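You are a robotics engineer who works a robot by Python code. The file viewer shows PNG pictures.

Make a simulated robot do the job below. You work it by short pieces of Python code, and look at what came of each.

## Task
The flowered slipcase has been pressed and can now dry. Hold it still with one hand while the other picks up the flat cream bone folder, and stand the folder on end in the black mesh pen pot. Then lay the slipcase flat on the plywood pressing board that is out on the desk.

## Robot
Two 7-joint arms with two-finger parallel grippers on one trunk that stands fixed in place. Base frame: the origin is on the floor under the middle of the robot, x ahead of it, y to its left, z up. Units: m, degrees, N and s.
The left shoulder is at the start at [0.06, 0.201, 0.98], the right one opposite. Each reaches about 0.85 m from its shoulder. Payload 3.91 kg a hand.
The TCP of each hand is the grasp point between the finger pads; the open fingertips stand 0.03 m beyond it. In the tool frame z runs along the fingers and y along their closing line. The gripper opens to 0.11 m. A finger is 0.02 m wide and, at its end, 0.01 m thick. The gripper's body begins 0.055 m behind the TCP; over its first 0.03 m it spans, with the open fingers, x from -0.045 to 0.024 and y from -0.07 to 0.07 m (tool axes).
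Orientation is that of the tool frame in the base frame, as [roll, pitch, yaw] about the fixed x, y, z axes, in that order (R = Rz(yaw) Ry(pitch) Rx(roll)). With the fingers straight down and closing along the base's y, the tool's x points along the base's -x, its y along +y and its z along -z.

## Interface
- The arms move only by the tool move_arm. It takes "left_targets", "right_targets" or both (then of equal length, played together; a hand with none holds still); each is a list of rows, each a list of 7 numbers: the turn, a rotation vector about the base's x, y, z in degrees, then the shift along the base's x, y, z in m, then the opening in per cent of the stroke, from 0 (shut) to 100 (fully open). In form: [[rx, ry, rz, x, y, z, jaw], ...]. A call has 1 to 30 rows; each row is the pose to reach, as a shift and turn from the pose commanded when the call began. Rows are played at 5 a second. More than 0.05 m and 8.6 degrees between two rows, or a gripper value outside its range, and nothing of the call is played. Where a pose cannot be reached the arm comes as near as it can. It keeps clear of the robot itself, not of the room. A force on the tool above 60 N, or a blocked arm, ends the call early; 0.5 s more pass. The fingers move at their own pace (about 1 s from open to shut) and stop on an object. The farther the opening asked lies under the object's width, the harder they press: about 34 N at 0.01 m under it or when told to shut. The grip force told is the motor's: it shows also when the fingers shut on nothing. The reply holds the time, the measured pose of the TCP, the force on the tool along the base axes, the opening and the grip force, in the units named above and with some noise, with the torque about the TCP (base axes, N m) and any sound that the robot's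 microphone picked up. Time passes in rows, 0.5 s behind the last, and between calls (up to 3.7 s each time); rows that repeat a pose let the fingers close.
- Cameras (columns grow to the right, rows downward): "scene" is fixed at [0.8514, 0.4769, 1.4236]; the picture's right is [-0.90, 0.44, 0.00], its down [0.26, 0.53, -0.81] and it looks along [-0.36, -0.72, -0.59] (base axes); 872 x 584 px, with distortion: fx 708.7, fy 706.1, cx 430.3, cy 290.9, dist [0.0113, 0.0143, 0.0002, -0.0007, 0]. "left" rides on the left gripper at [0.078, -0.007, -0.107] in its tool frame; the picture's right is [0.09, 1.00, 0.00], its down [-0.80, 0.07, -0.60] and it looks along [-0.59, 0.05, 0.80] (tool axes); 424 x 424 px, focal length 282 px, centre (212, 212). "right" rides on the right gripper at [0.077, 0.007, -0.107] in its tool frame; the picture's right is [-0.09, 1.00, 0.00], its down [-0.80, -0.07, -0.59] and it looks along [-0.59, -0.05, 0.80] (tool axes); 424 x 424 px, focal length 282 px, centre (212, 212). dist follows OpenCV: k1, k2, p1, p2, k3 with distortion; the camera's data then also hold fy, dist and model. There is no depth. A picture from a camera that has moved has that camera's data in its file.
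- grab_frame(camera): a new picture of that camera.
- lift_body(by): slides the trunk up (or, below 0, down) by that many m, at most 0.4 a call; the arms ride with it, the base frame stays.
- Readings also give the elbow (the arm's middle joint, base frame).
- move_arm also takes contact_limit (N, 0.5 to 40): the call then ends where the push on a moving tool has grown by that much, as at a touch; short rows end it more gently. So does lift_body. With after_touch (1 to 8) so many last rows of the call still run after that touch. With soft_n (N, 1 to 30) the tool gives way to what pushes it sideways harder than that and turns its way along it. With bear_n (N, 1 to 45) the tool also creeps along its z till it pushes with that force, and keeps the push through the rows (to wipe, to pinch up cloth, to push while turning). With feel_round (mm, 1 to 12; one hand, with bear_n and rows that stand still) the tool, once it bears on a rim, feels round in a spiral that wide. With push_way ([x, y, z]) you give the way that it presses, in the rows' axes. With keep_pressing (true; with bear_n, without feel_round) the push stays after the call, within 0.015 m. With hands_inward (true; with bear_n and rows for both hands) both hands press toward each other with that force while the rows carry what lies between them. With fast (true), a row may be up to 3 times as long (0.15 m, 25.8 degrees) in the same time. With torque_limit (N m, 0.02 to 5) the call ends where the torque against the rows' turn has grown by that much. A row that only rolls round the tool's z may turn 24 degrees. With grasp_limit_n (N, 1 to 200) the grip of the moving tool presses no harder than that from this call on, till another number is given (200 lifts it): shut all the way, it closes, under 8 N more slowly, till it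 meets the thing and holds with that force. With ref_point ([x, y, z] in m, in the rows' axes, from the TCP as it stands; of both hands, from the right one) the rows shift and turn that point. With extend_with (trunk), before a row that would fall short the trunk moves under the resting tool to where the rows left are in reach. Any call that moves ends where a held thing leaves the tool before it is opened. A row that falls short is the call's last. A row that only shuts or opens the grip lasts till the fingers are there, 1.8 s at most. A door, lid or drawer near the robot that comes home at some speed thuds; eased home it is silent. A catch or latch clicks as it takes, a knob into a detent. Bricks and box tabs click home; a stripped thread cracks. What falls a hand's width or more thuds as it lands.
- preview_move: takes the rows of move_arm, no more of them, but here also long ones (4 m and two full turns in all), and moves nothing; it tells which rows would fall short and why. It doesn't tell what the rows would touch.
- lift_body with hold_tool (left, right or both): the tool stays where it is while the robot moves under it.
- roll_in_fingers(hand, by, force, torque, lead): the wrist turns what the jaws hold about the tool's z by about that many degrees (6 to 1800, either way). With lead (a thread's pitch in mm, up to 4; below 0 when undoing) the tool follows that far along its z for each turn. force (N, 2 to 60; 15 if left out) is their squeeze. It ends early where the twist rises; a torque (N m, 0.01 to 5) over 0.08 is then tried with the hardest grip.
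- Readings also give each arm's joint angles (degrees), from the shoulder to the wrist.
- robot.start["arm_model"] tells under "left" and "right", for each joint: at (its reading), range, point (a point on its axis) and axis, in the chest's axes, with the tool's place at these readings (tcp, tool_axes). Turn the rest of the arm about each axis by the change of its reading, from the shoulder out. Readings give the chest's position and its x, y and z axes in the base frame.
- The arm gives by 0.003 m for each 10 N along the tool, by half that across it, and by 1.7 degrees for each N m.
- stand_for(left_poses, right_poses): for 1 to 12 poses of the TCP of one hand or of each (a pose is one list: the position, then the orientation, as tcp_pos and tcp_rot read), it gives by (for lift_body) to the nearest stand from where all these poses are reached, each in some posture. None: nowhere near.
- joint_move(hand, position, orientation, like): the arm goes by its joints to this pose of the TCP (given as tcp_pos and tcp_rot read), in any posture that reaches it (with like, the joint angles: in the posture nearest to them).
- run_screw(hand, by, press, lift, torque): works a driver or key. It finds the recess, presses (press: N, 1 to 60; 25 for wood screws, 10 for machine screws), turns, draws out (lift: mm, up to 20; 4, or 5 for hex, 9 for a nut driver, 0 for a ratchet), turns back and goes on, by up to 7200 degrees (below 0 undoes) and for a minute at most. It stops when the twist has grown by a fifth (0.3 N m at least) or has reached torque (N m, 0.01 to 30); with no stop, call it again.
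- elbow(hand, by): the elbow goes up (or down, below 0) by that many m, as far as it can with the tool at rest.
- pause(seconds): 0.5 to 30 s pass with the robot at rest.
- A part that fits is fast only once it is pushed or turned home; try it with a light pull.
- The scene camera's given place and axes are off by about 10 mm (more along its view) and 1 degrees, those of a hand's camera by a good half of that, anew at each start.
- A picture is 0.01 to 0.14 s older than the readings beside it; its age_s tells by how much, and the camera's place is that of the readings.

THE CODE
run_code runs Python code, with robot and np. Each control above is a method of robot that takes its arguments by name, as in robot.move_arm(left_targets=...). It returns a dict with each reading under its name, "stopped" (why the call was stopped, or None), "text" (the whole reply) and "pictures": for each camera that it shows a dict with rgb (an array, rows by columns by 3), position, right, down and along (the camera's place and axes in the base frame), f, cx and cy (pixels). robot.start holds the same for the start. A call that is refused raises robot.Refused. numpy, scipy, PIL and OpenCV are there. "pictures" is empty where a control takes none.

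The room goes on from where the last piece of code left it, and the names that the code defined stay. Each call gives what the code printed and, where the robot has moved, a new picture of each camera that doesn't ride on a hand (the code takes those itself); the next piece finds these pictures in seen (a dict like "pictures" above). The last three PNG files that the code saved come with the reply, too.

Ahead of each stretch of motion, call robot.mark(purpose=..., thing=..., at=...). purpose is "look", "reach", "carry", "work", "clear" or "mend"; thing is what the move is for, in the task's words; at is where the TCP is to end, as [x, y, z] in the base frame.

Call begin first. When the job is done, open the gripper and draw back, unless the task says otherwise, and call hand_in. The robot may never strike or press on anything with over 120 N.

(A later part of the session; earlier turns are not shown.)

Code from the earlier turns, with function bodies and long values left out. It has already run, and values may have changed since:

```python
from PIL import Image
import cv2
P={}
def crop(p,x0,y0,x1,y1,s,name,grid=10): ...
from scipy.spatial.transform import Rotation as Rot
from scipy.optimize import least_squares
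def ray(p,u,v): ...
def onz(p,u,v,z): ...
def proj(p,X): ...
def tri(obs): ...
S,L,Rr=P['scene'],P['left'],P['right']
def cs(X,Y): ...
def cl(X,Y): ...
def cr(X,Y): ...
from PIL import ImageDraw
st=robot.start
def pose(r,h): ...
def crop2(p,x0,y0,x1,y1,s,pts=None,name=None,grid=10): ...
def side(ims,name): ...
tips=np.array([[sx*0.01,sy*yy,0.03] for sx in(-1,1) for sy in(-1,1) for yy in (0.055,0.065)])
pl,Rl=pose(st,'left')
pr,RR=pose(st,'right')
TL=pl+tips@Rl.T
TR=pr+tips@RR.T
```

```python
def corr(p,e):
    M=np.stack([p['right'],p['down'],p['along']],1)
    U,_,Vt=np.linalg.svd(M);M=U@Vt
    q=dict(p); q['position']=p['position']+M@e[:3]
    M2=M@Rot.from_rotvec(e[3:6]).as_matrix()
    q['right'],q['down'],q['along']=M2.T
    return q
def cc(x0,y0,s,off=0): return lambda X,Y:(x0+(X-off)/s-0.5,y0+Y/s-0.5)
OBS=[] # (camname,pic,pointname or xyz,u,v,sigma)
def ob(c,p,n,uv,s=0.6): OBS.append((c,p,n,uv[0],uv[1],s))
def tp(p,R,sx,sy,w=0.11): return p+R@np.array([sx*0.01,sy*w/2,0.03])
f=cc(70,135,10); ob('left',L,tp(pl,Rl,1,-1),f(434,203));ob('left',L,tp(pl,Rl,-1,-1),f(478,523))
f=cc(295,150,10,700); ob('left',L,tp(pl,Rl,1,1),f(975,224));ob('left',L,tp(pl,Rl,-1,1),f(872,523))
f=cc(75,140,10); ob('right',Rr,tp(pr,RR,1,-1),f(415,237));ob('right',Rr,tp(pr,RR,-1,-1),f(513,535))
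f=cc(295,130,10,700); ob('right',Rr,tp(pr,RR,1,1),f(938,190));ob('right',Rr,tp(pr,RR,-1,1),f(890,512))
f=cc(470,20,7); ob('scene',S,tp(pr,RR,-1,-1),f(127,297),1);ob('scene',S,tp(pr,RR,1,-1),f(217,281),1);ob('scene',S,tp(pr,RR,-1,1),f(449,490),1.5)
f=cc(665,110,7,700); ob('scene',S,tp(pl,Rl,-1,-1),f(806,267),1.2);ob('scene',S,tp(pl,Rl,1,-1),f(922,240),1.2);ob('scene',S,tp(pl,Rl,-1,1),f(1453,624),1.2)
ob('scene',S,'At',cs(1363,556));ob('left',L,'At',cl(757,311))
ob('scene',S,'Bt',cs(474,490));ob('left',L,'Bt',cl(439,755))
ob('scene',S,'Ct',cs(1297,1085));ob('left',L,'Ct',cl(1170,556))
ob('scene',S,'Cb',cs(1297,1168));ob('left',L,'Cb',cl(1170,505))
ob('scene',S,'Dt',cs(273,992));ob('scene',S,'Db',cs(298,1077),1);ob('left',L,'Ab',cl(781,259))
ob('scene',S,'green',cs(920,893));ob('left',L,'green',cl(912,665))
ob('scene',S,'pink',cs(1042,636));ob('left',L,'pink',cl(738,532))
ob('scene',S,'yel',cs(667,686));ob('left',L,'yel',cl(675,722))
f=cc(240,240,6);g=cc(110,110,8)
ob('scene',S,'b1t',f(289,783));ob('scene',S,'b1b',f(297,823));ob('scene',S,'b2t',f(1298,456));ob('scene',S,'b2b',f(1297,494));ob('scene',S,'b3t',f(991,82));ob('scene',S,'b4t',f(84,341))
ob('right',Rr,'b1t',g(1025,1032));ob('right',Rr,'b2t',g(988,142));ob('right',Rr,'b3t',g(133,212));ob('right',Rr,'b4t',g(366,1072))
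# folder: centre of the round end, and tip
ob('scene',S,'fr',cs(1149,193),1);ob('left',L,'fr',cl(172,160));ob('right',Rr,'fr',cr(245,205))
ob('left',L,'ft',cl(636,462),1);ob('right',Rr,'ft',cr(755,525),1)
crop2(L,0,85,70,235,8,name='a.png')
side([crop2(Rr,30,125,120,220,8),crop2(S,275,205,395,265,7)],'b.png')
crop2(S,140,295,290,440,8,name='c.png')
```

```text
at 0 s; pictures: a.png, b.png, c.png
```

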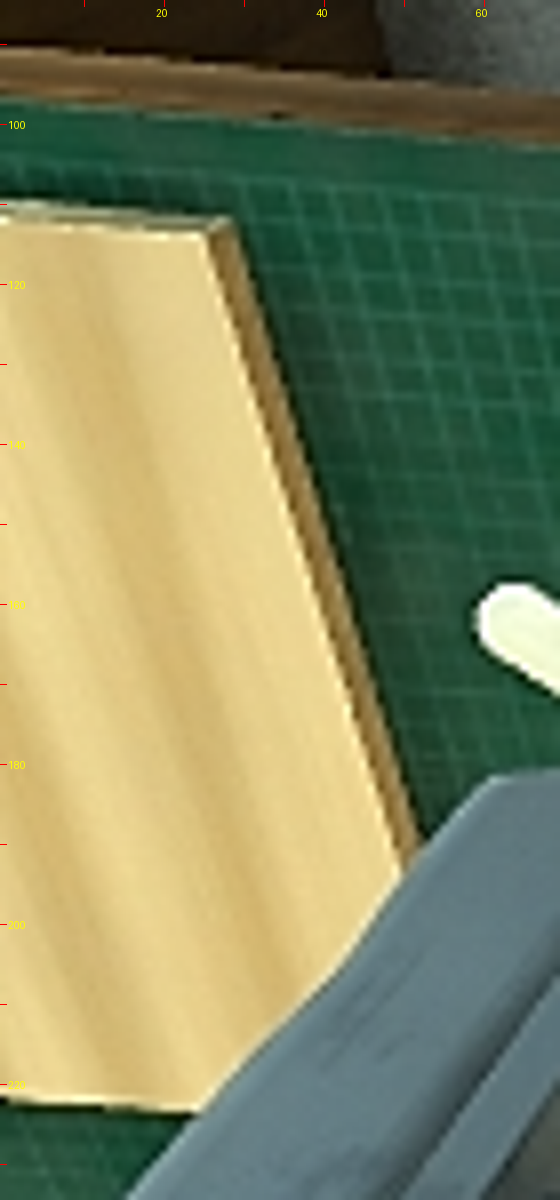

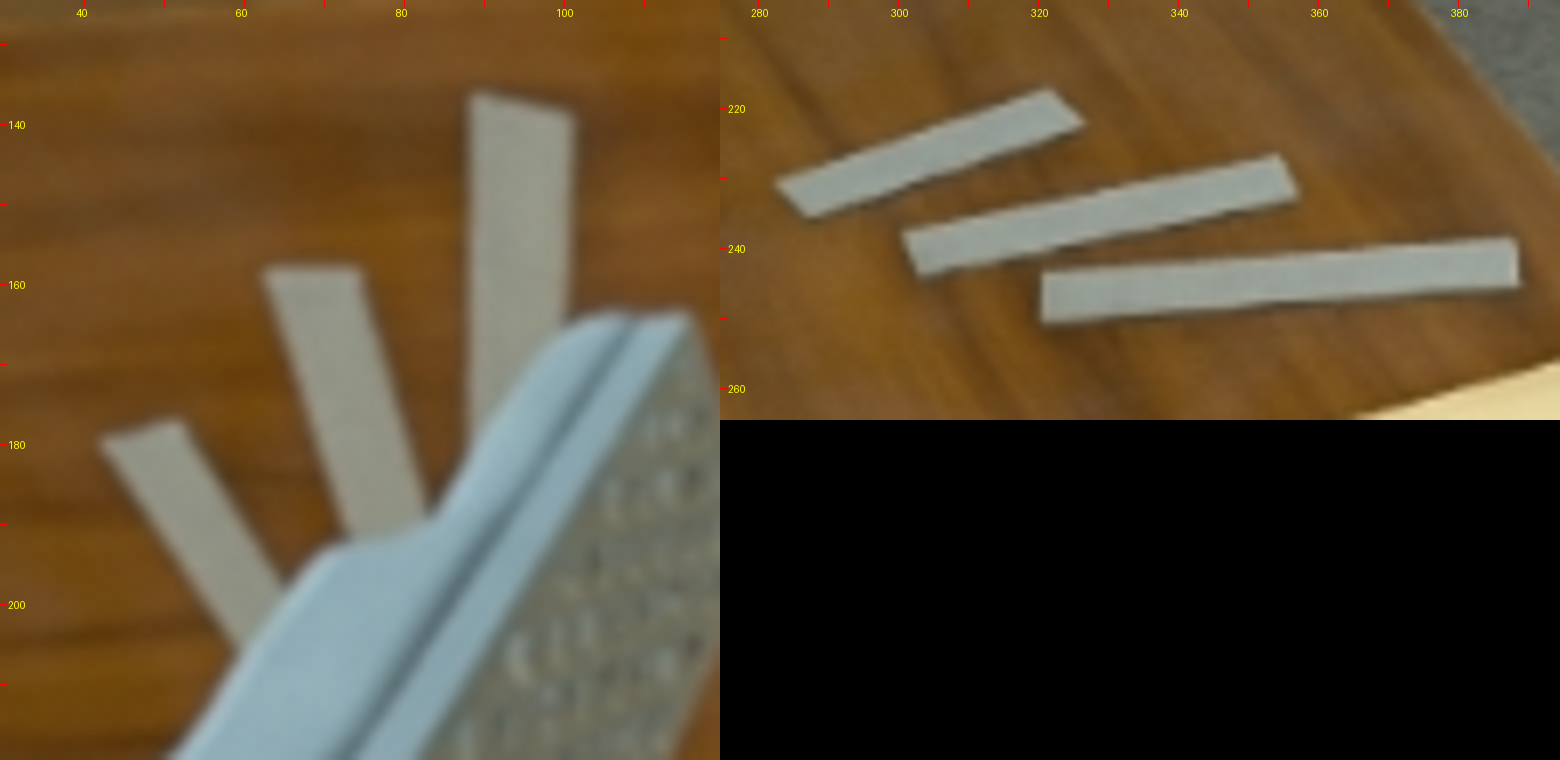

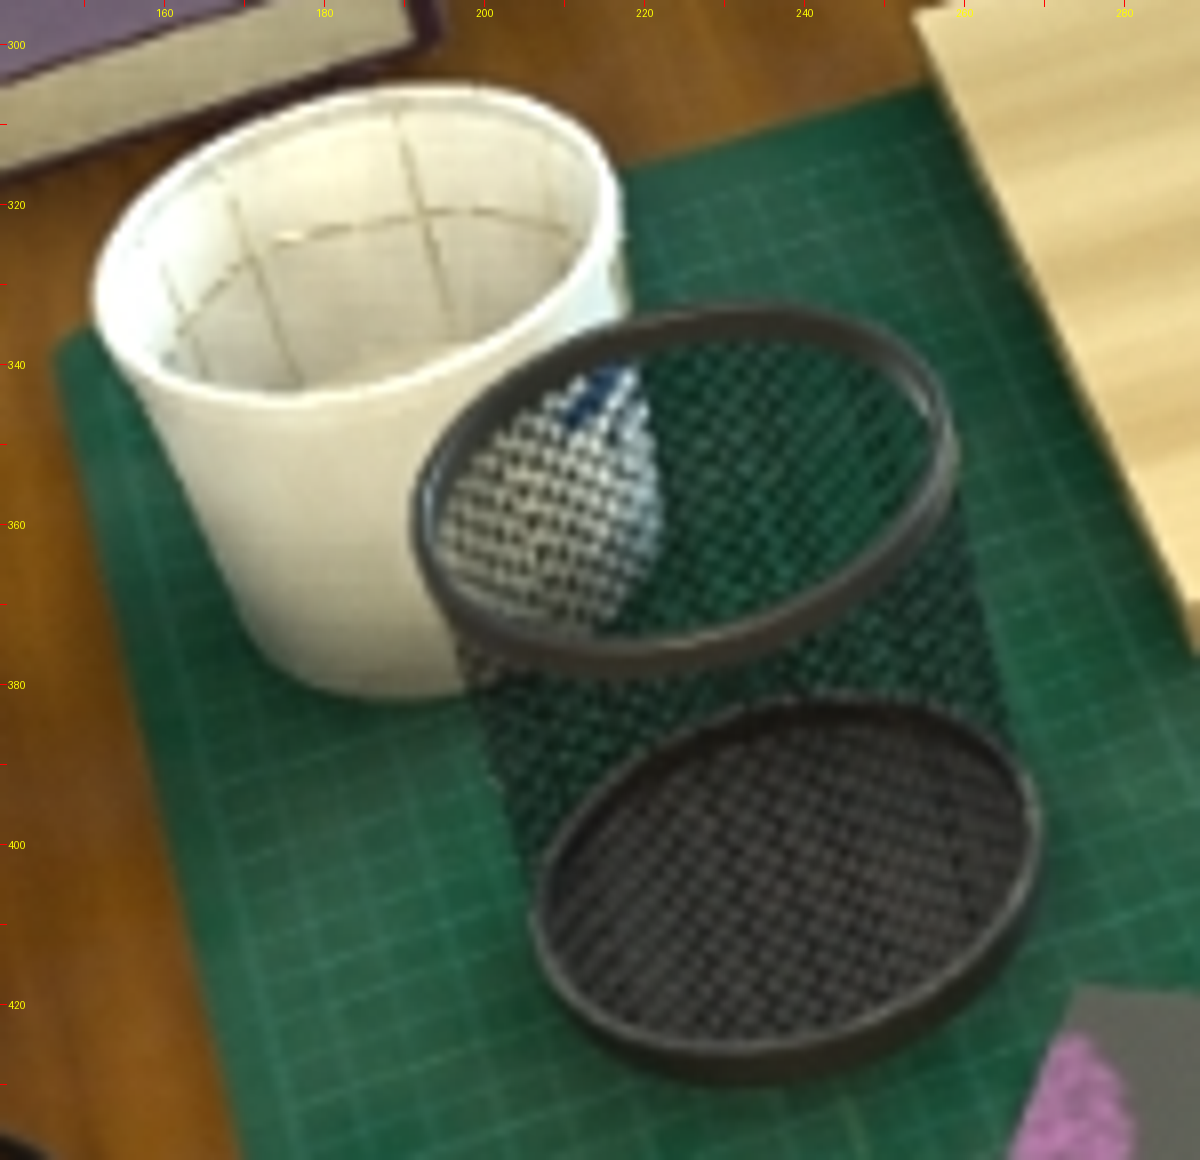

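```python
f=cc(0,85,8); ob('left',L,'b2t',f(203,233));ob('left',L,'b2b',f(233,217))
g=cc(30,125,8);f=cc(275,205,7,720)
for n,a,b in [('s1',(470,90),(1516,236)),('s2',(577,114),(1521,287)),('s3',(260,268),(1280,153)),('s4',(362,265),(1301,197)),('s5',(96,440),(1050,87)),('s6',(181,416),(1088,124))]:
    ob('right',Rr,n,g(*a));ob('scene',S,n,f(*b))
X0=dict(z0=0.76,cx=0.705,cy=-0.025,cyaw=np.radians(58),cL=0.222,cW=0.146,cH=0.03,bx=0.587,by=-0.336,byaw=0,bL=0.25,bW=0.185,bH=0.012,fH=0.005,sz=0.0)
PL={'green':(.7,.01,'c'),'pink':(.65,-.03,'c'),'yel':(.73,-.07,'c'),'fr':(.55,-.2,'f'),'ft':(.62,-.07,'f')}
for i in range(1,7): PL['s%d'%i]=(.5,-.55,'s')
EXTRA=[]
def pts(v):
    o={}
    n=np.array([np.cos(v['cyaw']),np.sin(v['cyaw']),0]);l=np.array([n[1],-n[0],0]);c=np.array([v['cx'],v['cy'],v['z0']]);Z=np.array([0,0,1.])
    for k,a,b in [('A',-1,-1),('B',1,-1),('C',-1,1),('D',1,1)]:
        o[k+'b']=c+a*l*v['cL']/2+b*n*v['cW']/2;o[k+'t']=o[k+'b']+Z*v['cH']
    l=np.array([np.cos(v['byaw']),np.sin(v['byaw']),0]);n=np.array([-l[1],l[0],0]);c=np.array([v['bx'],v['by'],v['z0']])
    for k,a,b in [('b1',1,1),('b2',-1,1),('b3',-1,-1),('b4',1,-1)]:
        o[k+'b']=c+a*l*v['bL']/2+b*n*v['bW']/2;o[k+'t']=o[k+'b']+Z*v['bH']
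    for k,(x,y,t) in PL.items():
        o[k]=np.array([v[k+'x'],v[k+'y'],v['z0']+{'c':v['cH'],'f':v['fH']*0.6,'s':v['sz'],'m':0}[t]])
    return o
def solve(show=True):
    global V,E,PT
    x0=dict(X0)
    for k,(x,y,t) in PL.items(): x0[k+'x']=x;x0[k+'y']=y
    keys=list(x0)
    def unpack(x): return dict(zip(keys,x[18:])),{'scene':x[:6],'left':x[6:12],'right':x[12:18]}
    def res(x):
        v,e=unpack(x);o=pts(v);r=[]
        for c,p,n,u,w,s in OBS:
            X=o[n] if isinstance(n,str) else n
            r+=list((proj(corr(p,e[c]),X)[0]-[u,w])/s)
        r+=list(e['scene']/np.array([.008,.008,.015,.015,.015,.015]))
        for c in('left','right'): r+=list(e[c]/np.array([.004,.004,.006,.009,.009,.009]))
        r+=[(v['fH']-.006)/.002,v['sz']/.002,(v['cL']-.222)/.005,(v['cW']-.146)/.005]
        for fn in EXTRA: r+=list(np.atleast_1d(fn(v,e,o)))
        return np.array(r)
    s=least_squares(res,np.r_[np.zeros(18),[x0[k] for k in keys]],x_scale=0.01,loss='soft_l1',f_scale=2)
    V,E=unpack(s.x);PT=pts(V)
    sd=np.sqrt(np.diag(np.linalg.inv(s.jac.T@s.jac)))
    if show:
        print('rms',np.sqrt(np.mean(s.fun**2)));print(E)
        print({k:(round(float(V[k]),4),round(float(d),4)) for k,d in zip(keys,sd[18:]) if k[0]!='s'})
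        for i,o in enumerate(OBS):
            if np.abs(s.fun[2*i:2*i+2]).max()>2: print('big',o[0],o[2],s.fun[2*i:2*i+2]*o[5])
solve()
for k in ['At','Bt','Ct','Dt','b1t','b2t','b3t','b4t','fr','ft']: print(k,PT[k])
def fitpot():
    Sc=corr(S,E['scene']);f=cc(140,295,8)
    top=[f(*a) for a in [(412,510),(445,432),(520,367),(620,322),(745,299),(850,310),(920,355),(949,420),(915,520),(830,595),(740,636),(620,655),(510,632),(440,585)]]
    bot=[f(*a) for a in [(545,985),(590,1040),(660,1075),(750,1087),(850,1065),(940,1015),(1010,945),(1043,870)]]
    def res(x):
        r=[np.linalg.norm(onz(Sc,*a,V['z0']+x[3])[:2]-x[:2])-x[2] for a in top]
        r+=[np.linalg.norm(onz(Sc,*a,V['z0'])[:2]-x[:2])-x[4] for a in bot]
        return r+[(x[2]-x[4])*.5]
    s=least_squares(res,[.79,-.2,.04,.09,.04]);print('pot',s.x,np.abs(s.fun).max());return s.x
POT=fitpot()
```

```text
rms 0.5062272618581056
{'scene': array([-0.0012,  0.0014, -0.0078, -0.013 , -0.0246,  0.0103]), 'left': array([ 0.    , -0.003 ,  0.0026, -0.0083, -0.0074, -0.0042]), 'right': array([-0.0015,  0.0052, -0.0016,  0.0048, -0.0002, -0.009 ])}
{'z0': (0.7417, 0.0021), 'cx': (0.7278, 0.0022), 'cy': (-0.036, 0.0016), 'cyaw': (1.0064, 0.0037), 'cL': (0.2222, 0.0012), 'cW': (0.1465, 0.0009), 'cH': (0.0304, 0.0009), 'bx': (0.61, 0.0016), 'by': (-0.3482, 0.0023), 'byaw': (0.0026, 0.0036), 'bL': (0.2604, 0.0012), 'bW': (0.1903, 0.0012), 'bH': (0.0123, 0.0009), 'fH': (0.0057, 0.0016), 'greenx': (0.7263, 0.0023), 'greeny': (0.0049, 0.0016), 'pinkx': (0.6743, 0.0021), 'pinky': (-0.0499, 0.0017), 'yelx': (0.7586, 0.0023), 'yely': (-0.0756, 0.0019), 'frx': (0.5762, 0.0018), 'fry': (-0.2097, 0.002), 'ftx': (0.672, 0.0028), 'fty': (-0.0868, 0.0024)}
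At [ 0.5948 -0.0385  0.7721]
Bt [ 0.7825 -0.1573  0.7721]
Ct [0.6731 0.0853 0.7721]
Dt [ 0.8609 -0.0335  0.7721]
b1t [ 0.7399 -0.2527  0.7539]
b2t [ 0.4795 -0.2533  0.7539]
b3t [ 0.48   -0.4436  0.7539]
b4t [ 0.7404 -0.443   0.7539]
fr [ 0.5762 -0.2097  0.7451]
ft [ 0.672  -0.0868  0.7451]
pot [ 0.8158 -0.2276  0.0409  0.0953  0.0408] 0.001176410971401684
at 0 s; pictures: none, as the robot has not moved
```

```python
Z=np.array([0,0,1.]);rad=np.radians
def hd(a): return np.array([np.cos(rad(a)),np.sin(rad(a)),0])
def Rhp(head,pitch):
    # fingers along heading, pitched down; camera under/behind
    z=np.cos(rad(pitch))*hd(head)-np.sin(rad(pitch))*Z; y=hd(head+90); return np.stack([np.cross(y,z),y,z],1)
def Rcase(head,th,psi,s=1):
    n=hd(head);l=hd(head-90);n2=np.cos(rad(th))*n-np.sin(rad(th))*Z;u=np.sin(rad(th))*n+np.cos(rad(th))*Z
    z=np.cos(rad(psi))*n2+np.sin(rad(psi))*l;y=s*u;return np.stack([np.cross(y,z),y,z],1)
def eul(R): return list(Rot.from_matrix(R).as_euler('xyz',degrees=True))
def row(p0,R0,p,R,j): return [float(a) for a in (*Rot.from_matrix(R@R0.T).as_rotvec(degrees=True),*(np.array(p)-p0),j)]
AM=st['arm_model']
def fk(h,q,all=False):
    m=AM[h];R=np.eye(3);t=np.zeros(3);ps=[]
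    for i in range(7):
        a=np.array(m['axis'][i]);a/=np.linalg.norm(a);p=np.array(m['point'][i]);ps.append(R@p+t)
        Ri=Rot.from_rotvec(a*rad(q[i]-m['at'][i])).as_matrix()
        t=t+R@(p-Ri@p);R=R@Ri
    c=np.array(st['chest position'])
    out=(R@np.array(m['tcp'])+t+c,R@np.array(m['tool_axes']).T)
    return out+(np.array(ps)+c,) if all else out
def ik(h,p,R,q0):
    rg=np.array(AM[h]['range'])
    def res(q):
        a,B=fk(h,q);return np.r_[(a-p)*1000,Rot.from_matrix(B@R.T).as_rotvec(degrees=True)*3,(q-q0)*0.01]
    s=least_squares(res,np.clip(q0,rg[:,0]+2.1,rg[:,1]-2.1),bounds=(rg[:,0]+2,rg[:,1]-2));return s.x,np.abs(s.fun[:6]).max()
z0=V['z0']
for psi in (0,20,35):
  for s in (1,-1):
    seq=[([0.645,-0.121,z0+0.1],Rhp(52,90)),([0.645,-0.121,z0+0.031],Rhp(52,90)),([0.65,-0.16,z0+0.2],Rhp(30,60)),([0.80,-0.228,z0+0.25],Rhp(0,10)),([0.82,-0.228,z0+0.13],Rhp(0,15)),([0.72,-0.228,z0+0.16],Rhp(0,15)),
     ([0.655,-0.14,z0+0.08],Rcase(57.7,13,psi,s)),([0.695,-0.088,z0+0.07],Rcase(57.7,13,psi,s)),([0.61,-0.15,z0+0.12],Rcase(80,15,psi,s)),([0.61,-0.405,z0+0.085],Rcase(90,15,psi,s)),([0.59,-0.46,z0+0.095],Rcase(90,15,psi,s))]
    r=robot.preview_move(right_targets=[row(pr,RR,p,R,50) for p,R in seq])
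    print(psi,s,r['text'])
print(tri([(corr(S,E['scene']),657.5,540.5),(corr(L,E['left']),308,207)]))
print(tri([(corr(S,E['scene']),692,507),(corr(L,E['left']),307,172)]))
```

```text
0 1 right hand would fall short: row 10, 11 (row 10: joint 4, 6 at its end (1 is at the shoulder); short by 0.054 m and 2.0 degrees; no clear posture reaches the last pose from here; with extend_with the robot looks for a place from which the rows are in reach)
0 -1 right hand would fall short: row 10, 11 (row 10: joint 6 at its end (1 is at the shoulder); short by 0.052 m and 2.0 degrees; no clear posture reaches the last pose from here; with extend_with the robot looks for a place from which the rows are in reach)
20 1 every row is in reach
20 -1 every row is in reach
35 1 every row is in reach
35 -1 every row is in reach
(array([0.5409, 0.2413, 0.8886]), [0.0007, 0.0007])
(array([0.4845, 0.2245, 0.8791]), [0.0004, 0.0004])
at 0 s; pictures: scene
```

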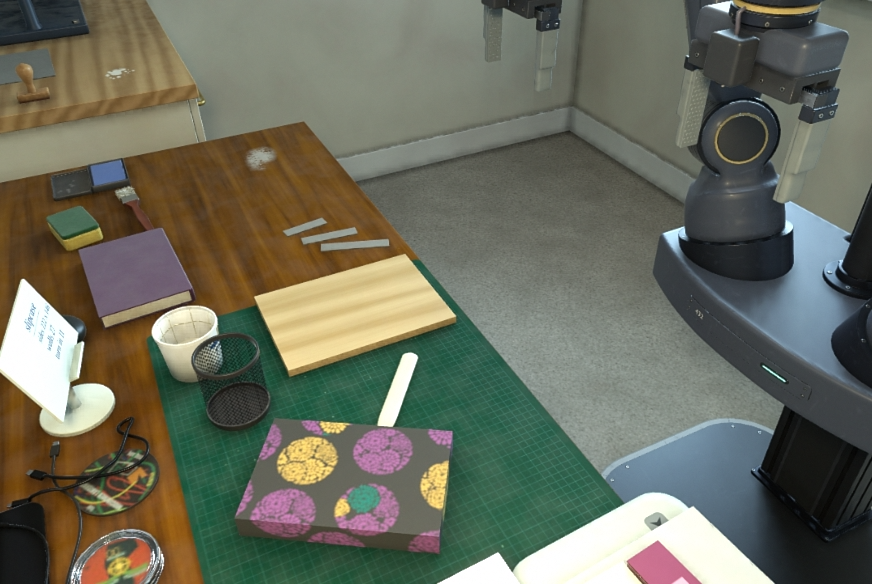

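```python
from scipy.interpolate import PchipInterpolator, CubicSpline
from scipy.spatial.transform import RotationSpline, Slerp
CMD={'left':[pl.copy(),Rl.copy(),100.],'right':[pr.copy(),RR.copy(),100.]}
def path(h,wps,n=None,v=0.035,w=6.5,ease=True):
    W=[CMD[h]]+[[np.array(a,float),b,float(c)] for a,b,c in wps]
    d=[max(np.linalg.norm(b[0]-a[0])/v,np.degrees(Rot.from_matrix(b[1]@a[1].T).magnitude())/w,0.3) for a,b in zip(W,W[1:])]
    s=np.r_[0,np.cumsum(d)]
    if n is None: n=int(np.ceil(s[-1]))+2
    vel=np.ones(n)
    if ease and n>=4: vel[[0,-1]]=0.4; vel[[1,-2]]=0.8
    t=np.cumsum(vel)/vel.sum()*s[-1]; t[-1]=s[-1]
    ps=PchipInterpolator(s,np.array([a[0] for a in W]))(t)
    rv=np.array([Rot.from_matrix(a[1]@W[0][1].T).as_rotvec() for a in W])
    Rs=Rot.from_rotvec(PchipInterpolator(s,rv)(t)).as_matrix()@W[0][1]
    js=np.interp(t,s,[a[2] for a in W])
    return [[p,R,float(j)] for p,R,j in zip(ps,Rs,js)]
def rows(h,pa): return [row(CMD[h][0],CMD[h][1],*a) for a in pa]
def go(left=None,right=None,preview=False,**kw):
    global LAST
    a={}
    if left: a['left_targets']=rows('left',left)
    if right: a['right_targets']=rows('right',right)
    if preview: print(robot.preview_move(**a)['text']);return
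    r=robot.move_arm(**a,**kw);LAST=r
    for h,pa in(('left',left),('right',right)):
        if pa:
            CMD[h]=list(pa[-1])
            if r['stopped'] or 'bear_n' in kw: CMD[h]=[*pose(r,h),pa[-1][2]]
    print(r['text']);return r
Rhold=Rhp(-35,62)
hold_tip=np.array([0.70,0.038,z0+V['cH']])
hold=hold_tip-Rhold@np.array([0.01,0,0.03])
fdir=(PT['ft']-PT['fr']);fdir/=np.linalg.norm(fdir);fh=np.degrees(np.arctan2(fdir[1],fdir[0]))
g0=PT['ft']-0.05*fdir;print(g0,fh,hold)
pL=path('left',[(hold+[-0.07,0.01,0.14],Rhp(-30,66),35),(hold+[0,0,0.018],Rhold,25)],n=17)
pR=path('right',[([g0[0]-0.05,g0[1]-0.035,z0+0.2],Rhp(fh-8,90),55),([g0[0],g0[1],z0+0.085],Rhp(fh,90),45)],n=17)
go(pL,pR,preview=True)
for h,pa in(('left',pL),('right',pR)):
    q=np.array(st[h+'_joint angles'])
    for a in pa: q,e=ik(h,a[0],a[1],q)
    print(h,q,e,fk(h,q,True)[2][[3,5]])
    print(np.linalg.norm(np.diff([a[0] for a in pa],axis=0),axis=1))
```

```text
[ 0.6413 -0.1262  0.7451] 52.064817153917325 [0.6957 0.041  0.8033]
every row is in reach
left [ -7.9201  63.9293   6.3307  58.0634 -20.1968  37.8115 -15.5765] 8.764552772433376e-05 [[0.3594 0.2138 1.1335]
 [0.6169 0.0962 1.0023]]
[0.0262 0.0323 0.0319 0.0315 0.0312 0.0309 0.0305 0.0302 0.0299 0.0296
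 0.0294 0.0301 0.0308 0.0313 0.0252 0.0126]
right [  5.8392  68.4665  37.8947  49.8409 -55.6557  80.0854 -23.4828] 7.621815556468903e-05 [[ 0.3714 -0.2733  1.0853]
 [ 0.6413 -0.1262  1.0317]]
[0.0245 0.0302 0.0297 0.0292 0.0288 0.0284 0.028  0.0276 0.0272 0.0268
 0.0266 0.0274 0.0283 0.0289 0.0234 0.0117]
at 0 s; pictures: scene
```

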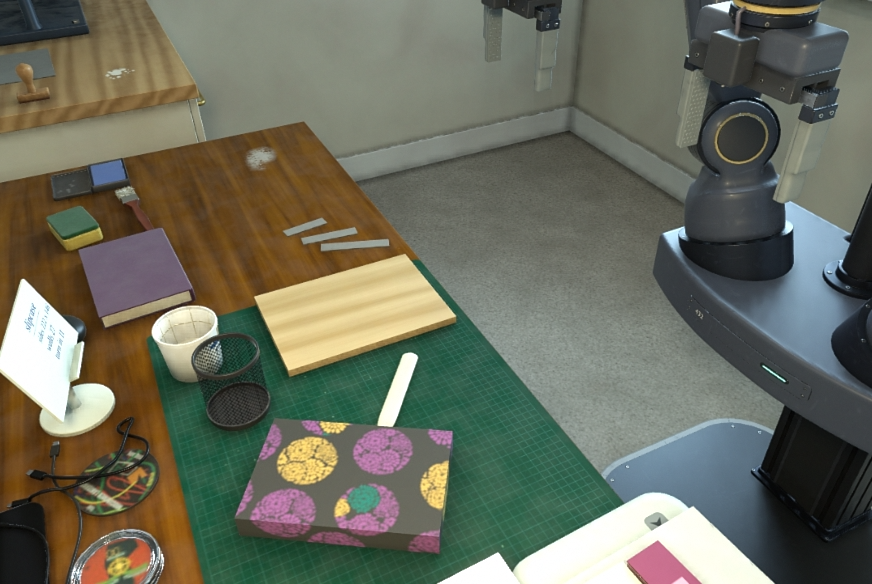

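```python
Sc=corr(S,E['scene']);Lc=corr(L,E['left'])
for z in (0.82,0.85,0.87):
    print(z,onz(Sc,520,560,z),onz(Sc,640,494,z),onz(Lc,270,155,z),onz(Lc,261,240,z))
for a in pL[-6:]: print(a[0]+a[1]@[0.078,-0.007,-0.107])
```

```text
0.82 [0.6289 0.1709 0.82  ] [0.4809 0.1611 0.82  ] [0.4888 0.1787 0.82  ] [0.6802 0.2004 0.82  ]
0.85 [0.6401 0.1863 0.85  ] [0.4994 0.177  0.85  ] [0.4751 0.1711 0.85  ] [0.6534 0.1912 0.85  ]
0.87 [0.6476 0.1966 0.87  ] [0.5118 0.1876 0.87  ] [0.466  0.1659 0.87  ] [0.6355 0.1851 0.87  ]
[0.5297 0.1027 0.9995]
[0.5468 0.1035 0.9726]
[0.5628 0.1039 0.9442]
[0.5777 0.104  0.9149]
[0.5888 0.1038 0.8911]
[0.5941 0.1036 0.8792]
at 0 s; pictures: none, as the robot has not moved
```

```python
robot.mark(purpose='reach',thing='flowered slipcase',at=[float(a) for a in hold])
r=go(pL,pR)
def shots(cams=('scene','left','right')):
    return {c:robot.grab_frame(camera=c)['pictures'][c] for c in cams}
P1=shots();r1=r
allp=np.array(list(PT.values()))
side([crop2(corr(P1[c],E[c]),0,0,424,300,2,allp,grid=20) for c in('left',)],'a.png')
crop2(corr(P1['right'],E['right']),0,0,424,300,4,allp,'b.png')
```

```text
t: 5.0
left_tcp_pos: [0.6957, 0.0408, 0.8212]
left_tcp_rot: [179.9, 28.2, 144.9]
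left_wrist_force: [-0.3, 0.0, 1.7]
left_ft_torque: [0.02, 0.04, -0.01]
left_width: 0.0284
left_grasp_force: 0.0
left_joint angles: [-8.2, 62.8, 5.6, 60.0, -19.5, 36.5, -15.9]
left_elbow: [0.3574, 0.2134, 1.1397]
right_tcp_pos: [0.639, -0.1272, 0.8284]
right_tcp_rot: [179.9, -0.4, -127.8]
right_wrist_force: [1.2, 0.5, -0.7]
right_ft_torque: [0.02, 0.0, -0.03]
right_width: 0.0489
right_grasp_force: 0.0
right_joint angles: [6.2, 67.3, 38.2, 51.9, -55.8, 80.0, -22.5]
right_elbow: [0.371, -0.2763, 1.0909]
left joints allow a turn about the tool's z of: [170.0, -220.0]
right joints allow a turn about the tool's z of: [230.0, -150.0]
trunk travel left (down, up): [-0.424, 0.166]
chest position: [0.0032, 0.0, 0.9798]
chest axes: [[1.0, 0.0, -0.003], [0.0, 1.0, 0.0002], [0.003, -0.0002, 1.0]]
at 5 s; pictures: scene, a.png, b.png
```

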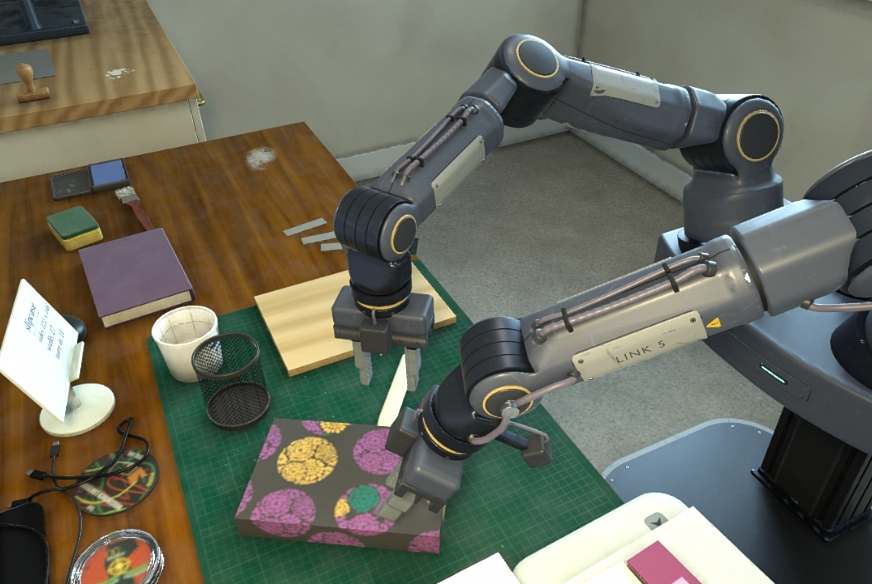

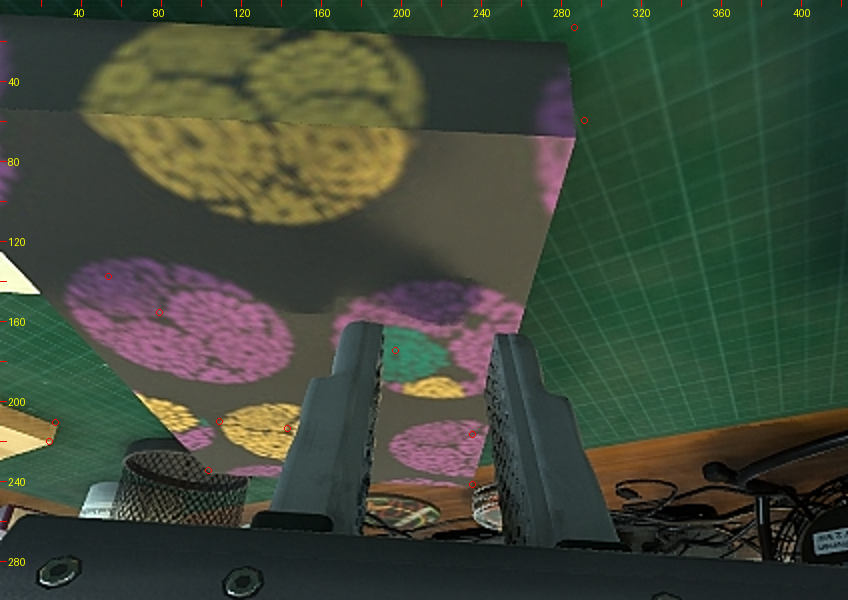

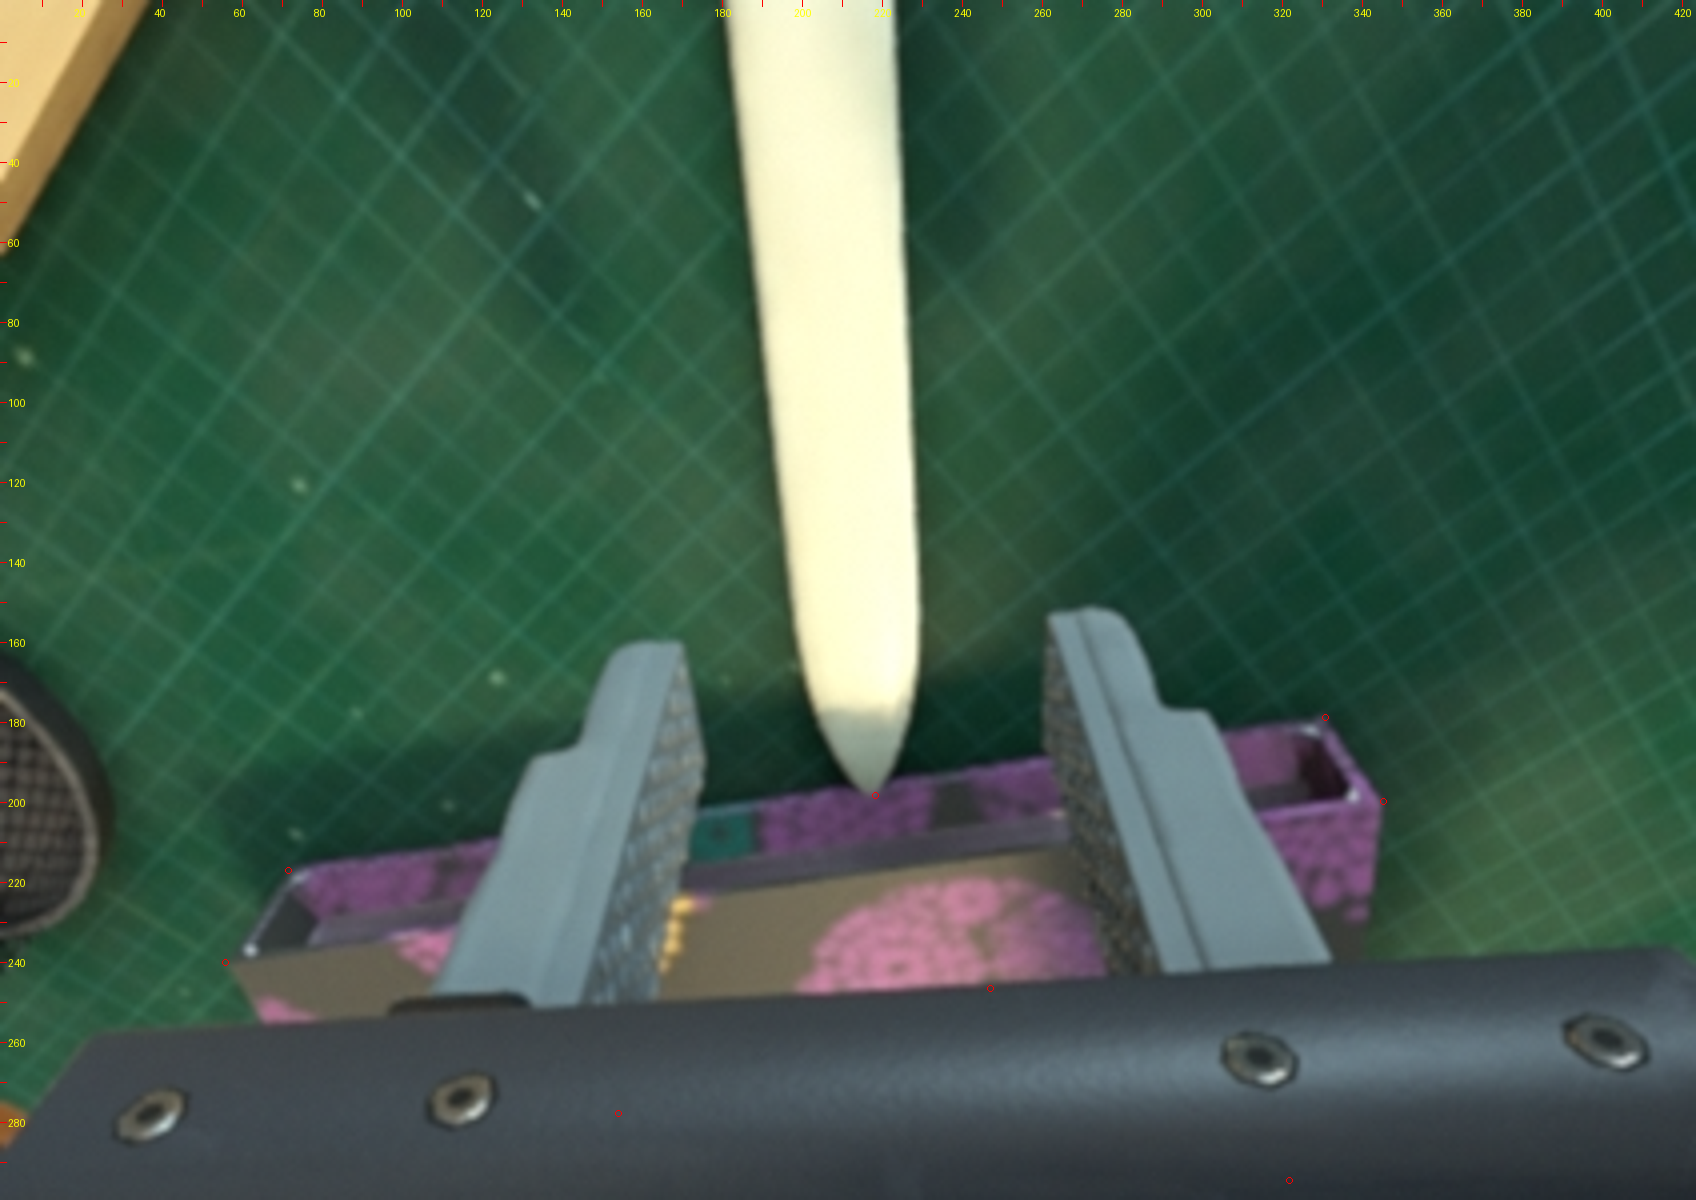

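```python
f=cc(0,0,4);R1=P1['right'];L1=P1['left']
ob('right',R1,'Bt',f(229,963));ob('right',R1,'Bb',f(290,870));ob('right',R1,'Ab',f(1324,720));ob('right',R1,'At',f(1382,804));ob('right',R1,'ft',f(872,798))
f=cc(0,0,2);ob('left',L1,'Ct',f(576,138),1);ob('left',L1,'Cb',f(567,43),1)
PL['k1']=(.7,-.15,'m');PL['k2']=(.68,-.2,'m')
f=cc(0,0,4);ob('right',R1,'k1',f(497,678));ob('scene',S,'k1',cs(765,483));ob('right',R1,'k2',f(299,486));ob('scene',S,'k2',cs(727,362))
PL['k3']=(.68,-.23,'m');ob('right',R1,'k3',f(25,356));ob('scene',S,'k3',cs(626,283))
solve();POT=fitpot()
robot.mark(purpose='work',thing='flowered slipcase (hold it still)',at=[float(a) for a in hold])
p=CMD['left'][0]
r=go([[p+[0,0,-d],Rhold,25.] for d in (0.005,0.010,0.014,0.017,0.019,0.021,0.023,0.025,0.027)],contact_limit=3)
```

```text
rms 0.5768752729901779
{'scene': array([-0.0017,  0.002 , -0.0047, -0.0108, -0.024 ,  0.0128]), 'left': array([ 0.0006, -0.0035,  0.0021, -0.0107, -0.0104, -0.0044]), 'right': array([-0.0013,  0.0052, -0.0023,  0.0035, -0.0024, -0.0079])}
{'z0': (0.7439, 0.0007), 'cx': (0.7273, 0.0004), 'cy': (-0.0372, 0.0003), 'cyaw': (1.0032, 0.0025), 'cL': (0.2201, 0.0006), 'cW': (0.146, 0.0005), 'cH': (0.0304, 0.0004), 'bx': (0.6091, 0.0007), 'by': (-0.3488, 0.001), 'byaw': (0.0003, 0.0029), 'bL': (0.2595, 0.0007), 'bW': (0.1901, 0.001), 'bH': (0.0122, 0.0008), 'fH': (0.0055, 0.0016), 'greenx': (0.7259, 0.0008), 'greeny': (0.0037, 0.0008), 'pinkx': (0.674, 0.0008), 'pinky': (-0.0508, 0.0009), 'yelx': (0.7579, 0.0008), 'yely': (-0.0767, 0.0009), 'frx': (0.5759, 0.001), 'fry': (-0.2106, 0.001), 'ftx': (0.6724, 0.0007), 'fty': (-0.0878, 0.0007), 'k1x': (0.7092, 0.0006), 'k1y': (-0.1558, 0.0005), 'k2x': (0.7043, 0.0006), 'k2y': (-0.2021, 0.0005), 'k3x': (0.7187, 0.0006), 'k3y': (-0.2441, 0.0006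)}
pot [ 0.8144 -0.2286  0.0408  0.0948  0.0407] 0.0012089981218133608
t: 6.7
left_tcp_pos: [0.6966, 0.041, 0.8055]
left_tcp_rot: [180.0, 28.1, 144.9]
left_wrist_force: [-0.5, -0.1, 0.2]
left_ft_torque: [-0.02, 0.0, -0.04]
left_width: 0.0284
left_grasp_force: 0.1
left_joint angles: [-7.6, 64.3, 5.5, 59.9, -19.6, 35.1, -16.2]
left_elbow: [0.3605, 0.2127, 1.1307]
right_tcp_pos: [0.6391, -0.127, 0.8284]
right_tcp_rot: [179.9, -0.4, -127.8]
right_wrist_force: [-0.4, 0.0, -1.3]
right_ft_torque: [0.02, -0.01, -0.01]
right_width: 0.0489
right_grasp_force: 0.0
right_joint angles: [6.2, 67.4, 38.2, 51.8, -55.8, 80.1, -22.6]
right_elbow: [0.371, -0.2763, 1.0909]
left joints allow a turn about the tool's z of: [170.0, -230.0]
trunk travel left (down, up): [-0.423, 0.167]
chest position: [0.0032, 0.0, 0.9798]
chest axes: [[1.0, 0.0, -0.0031], [0.0, 1.0, 0.0002], [0.0031, -0.0002, 1.0]]
stopped in row 6 (left hand): the force on the tool changed by as much as was asked; the commanded pose now lies on the row's line, as far along as the tool got
at 7 s; pictures: scene
```

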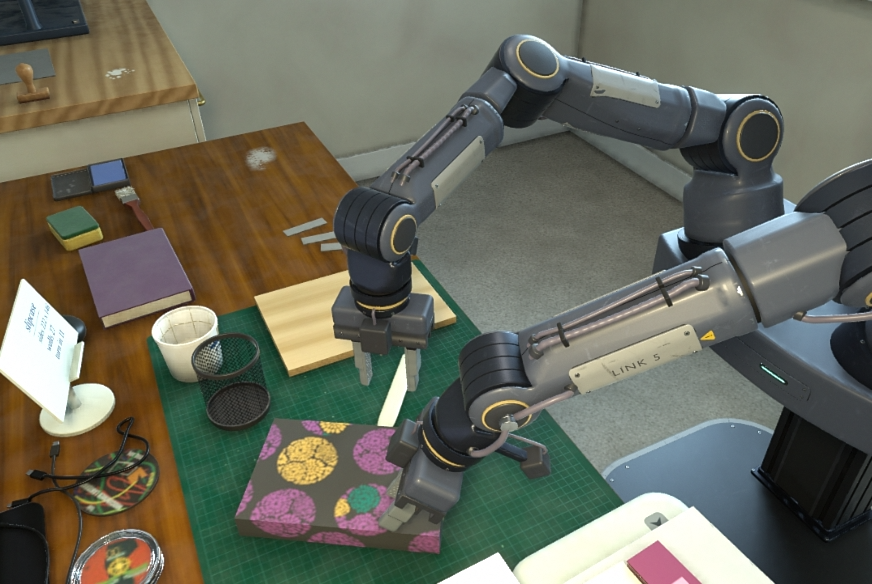

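```python
r=go([list(CMD['left'])]*4,bear_n=6,push_way=[0,0,-1],keep_pressing=True)
z0=V['z0']
Rc=corr(R1,E['right']);f=cc(0,0,4)
for a,b in [((727,20),(896,10)),((770,400),(911,388)),((794,610),(920,600)),((813,715),(913,707))]:
    A=onz(Rc,*f(*a),z0+0.004);B=onz(Rc,*f(*b),z0+0.004);print((A+B)/2,np.linalg.norm(A-B))
print(onz(Rc,*f(872,798),z0+0.004),PT['fr'],onz(corr(S,E['scene']),*cs(1160,162),z0+0.005),onz(corr(Rr,E['right']),*cr(200,172),z0+0.003))
```

```text
t: 7.6
left_tcp_pos: [0.696, 0.0412, 0.8037]
left_tcp_rot: [-180.0, 28.4, 144.7]
left_wrist_force: [-1.2, -0.1, 7.3]
left_mean force: [-1.37, 0.9, 5.3]
left_still pressing with: 6
left_ft_torque: [-0.04, 0.02, -0.02]
left_width: 0.0283
left_grasp_force: 0.0
left_joint angles: [-7.6, 64.5, 5.5, 59.8, -19.5, 34.9, -16.3]
left_elbow: [0.3619, 0.2133, 1.1299]
right_tcp_pos: [0.6389, -0.127, 0.8285]
right_tcp_rot: [179.9, -0.4, -127.8]
right_wrist_force: [-0.2, -0.2, 0.0]
right_mean force: [0.06, -0.27, -0.17]
right_ft_torque: [-0.02, -0.01, -0.02]
right_width: 0.0489
right_grasp_force: 0.0
right_joint angles: [6.2, 67.5, 38.2, 51.7, -55.8, 80.1, -22.6]
right_elbow: [0.3717, -0.2751, 1.0906]
left joints allow a turn about the tool's z of: [170.0, -230.0]
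trunk travel left (down, up): [-0.423, 0.167]
chest position: [0.002, -0.0013, 0.9805]
chest axes: [[1.0, 0.0, -0.0024], [0.0, 1.0, 0.0002], [0.0024, -0.0002, 1.0]]
[ 0.5925 -0.1891  0.7479] 0.023218372381548003
[ 0.6233 -0.1501  0.7479] 0.023063877616186963
[ 0.6461 -0.1212  0.7479] 0.023019805402205114
[ 0.66   -0.1042  0.7479] 0.01941986375931651
[ 0.6721 -0.0881  0.7479] [ 0.5759 -0.2106  0.7472] [ 0.5689 -0.2174  0.7489] [ 0.5675 -0.2203  0.7469]
at 8 s; pictures: scene
```

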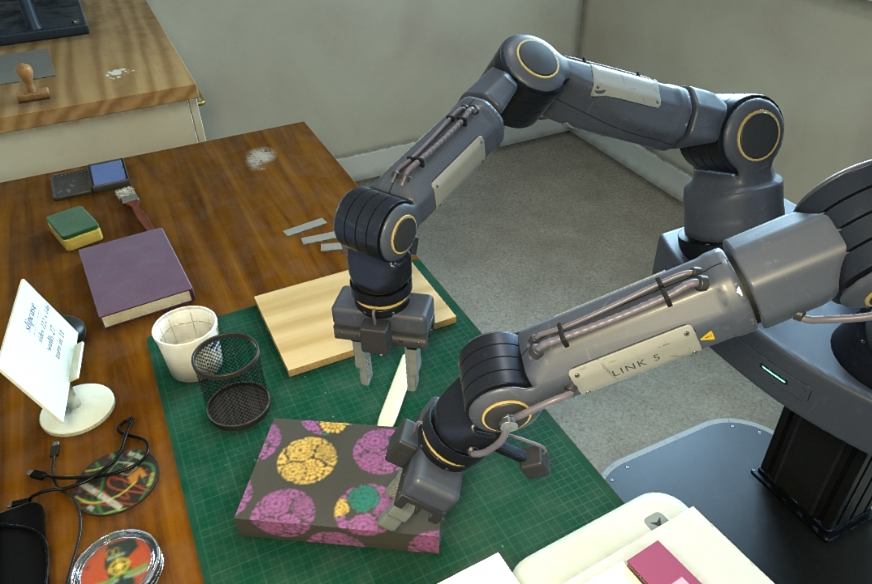

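```python
CMD['right'][0]=np.array([0.639,-0.1271,0.8284])
Rg=Rhp(51.7,90);pg=np.array([0.6435,-0.1245,0.7747])
robot.mark(purpose='reach',thing='cream bone folder',at=[float(a) for a in pg])
r=go(right=path('right',[(pg+[0,0,0.02],Rg,38),(pg,Rg,36)],n=7),contact_limit=4)
if not r['stopped']:
    r=go(right=[[pg,Rg,0.]],grasp_limit_n=25)
P2=shots();r2=r
crop2(corr(P2['right'],E['right']),100,0,330,260,4,None,'b.png')
crop2(P2['scene'],320,330,470,450,7,None,'a.png')
```

```text
t: 10.3
left_tcp_pos: [0.6961, 0.0412, 0.8038]
left_tcp_rot: [-180.0, 28.3, 144.7]
left_wrist_force: [-1.5, 0.0, 5.2]
left_still pressing with: 6
left_ft_torque: [-0.01, 0.0, -0.02]
left_width: 0.0283
left_grasp_force: 0.0
left_joint angles: [-7.6, 64.4, 5.5, 59.7, -19.5, 35.0, -16.3]
left_elbow: [0.3619, 0.2133, 1.1299]
right_tcp_pos: [0.6433, -0.1235, 0.7722]
right_tcp_rot: [179.7, -0.3, -128.4]
right_wrist_force: [0.2, 0.8, 0.6]
right_ft_torque: [0.02, -0.01, -0.01]
right_width: 0.0392
right_grasp_force: 0.0
right_joint angles: [6.6, 72.7, 35.8, 50.3, -56.7, 75.3, -22.3]
right_elbow: [0.3807, -0.2708, 1.061]
right joints allow a turn about the tool's z of: [220.0, -150.0]
trunk travel left (down, up): [-0.423, 0.167]
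chest position: [0.0022, -0.0013, 0.9805]
chest axes: [[1.0, 0.0, -0.0027], [0.0, 1.0, 0.0002], [0.0027, -0.0002, 1.0]]
t: 11.9
left_tcp_pos: [0.6961, 0.0412, 0.8038]
left_tcp_rot: [-180.0, 28.3, 144.7]
left_wrist_force: [-1.3, 0.0, 5.3]
left_mean force: [-1.14, 0.14, 5.47]
left_still pressing with: 6
left_ft_torque: [-0.01, 0.0, -0.01]
left_width: 0.0283
left_grasp_force: 0.1
left_joint angles: [-7.6, 64.4, 5.5, 59.7, -19.5, 35.0, -16.3]
left_elbow: [0.3619, 0.2133, 1.1299]
right_tcp_pos: [0.6434, -0.1236, 0.7724]
right_tcp_rot: [179.9, -0.3, -128.4]
right_wrist_force: [0.3, 0.5, 0.3]
right_mean force: [0.1, -0.06, 0.02]
right_ft_torque: [0.01, 0.0, 0.0]
right_width: 0.0001
right_grasp_force: 21.4
right_joint angles: [6.5, 72.6, 35.7, 50.4, -56.7, 75.2, -22.2]
right_elbow: [0.3811, -0.2703, 1.0634]
right joints allow a turn about the tool's z of: [220.0, -150.0]
trunk travel left (down, up): [-0.423, 0.167]
chest position: [0.0022, -0.0013, 0.9805]
chest axes: [[1.0, 0.0, -0.0027], [0.0, 1.0, 0.0002], [0.0027, -0.0002, 1.0]]
at 12 s; pictures: scene, b.png, a.png
```

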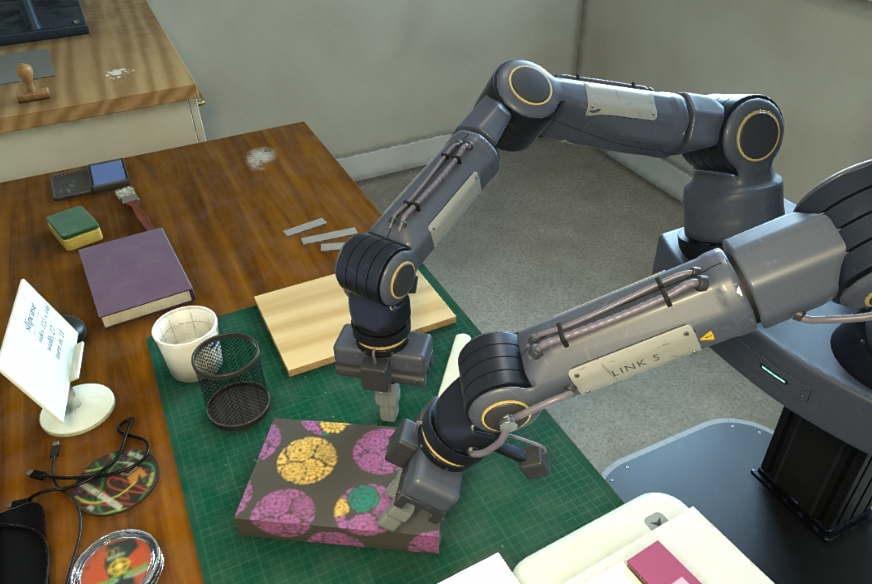

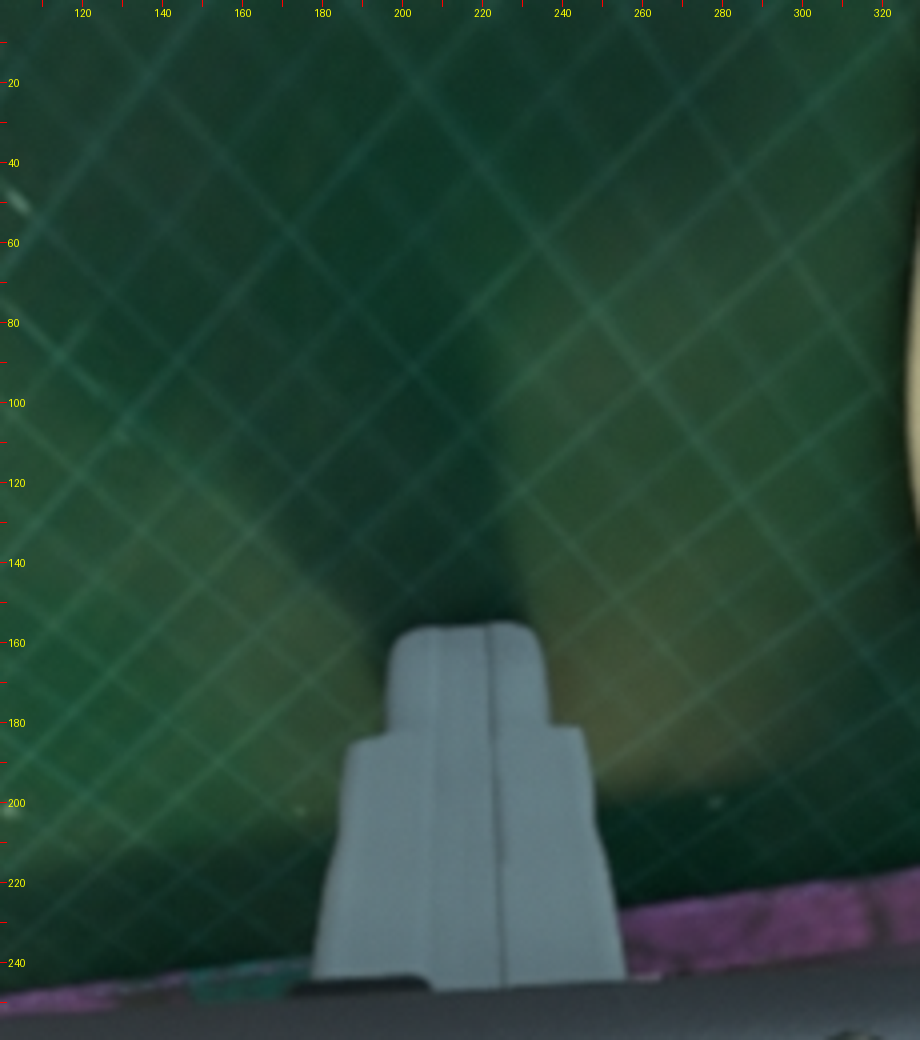

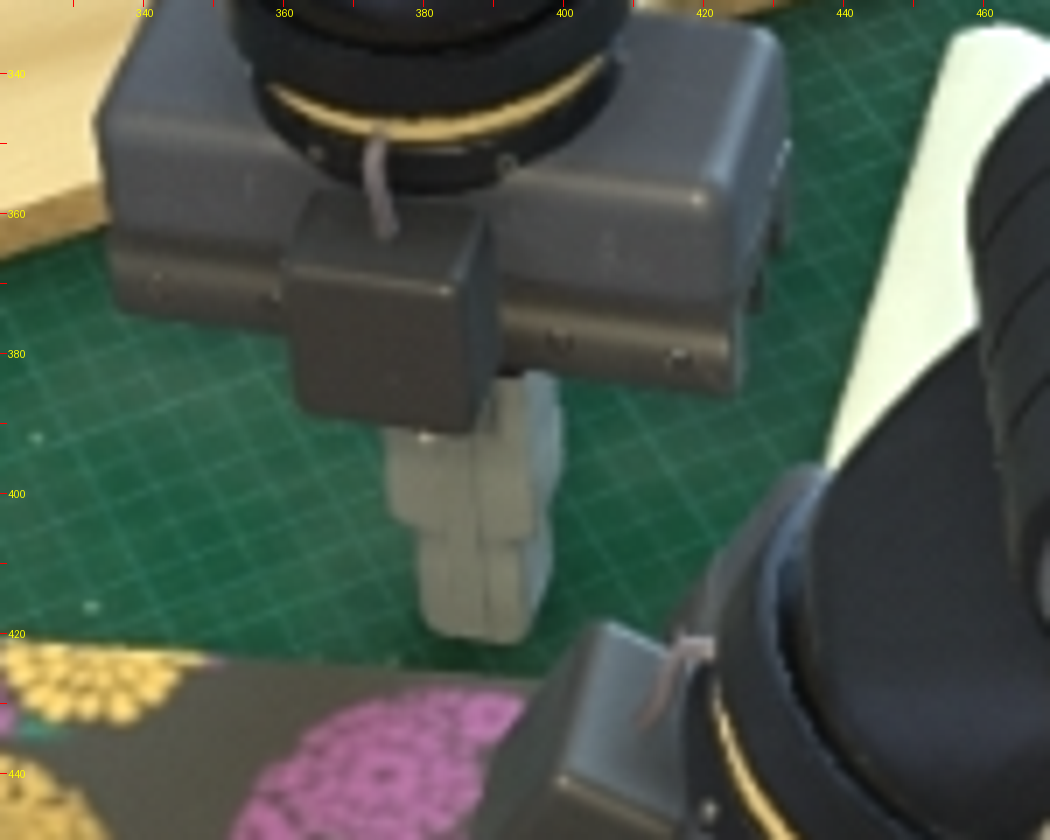

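```python
allp=np.array(list(PT.values()))
p2,R2=pose(r2,'right')
T=np.array([p2+R2@[sx*.01,sy*.01,.03] for sx in(-1,1) for sy in(-1,0,1)])
crop2(corr(P2['right'],E['right']),0,0,424,280,4,np.r_[allp,T],'a.png')
crop2(corr(P2['scene'],E['scene']),310,320,490,450,8,np.r_[allp,T],'b.png')
crop2(corr(P2['left'],E['left']),0,0,424,280,3,np.r_[allp,T],'c.png')
```

```text
at 12 s; pictures: a.png, b.png, c.png
```

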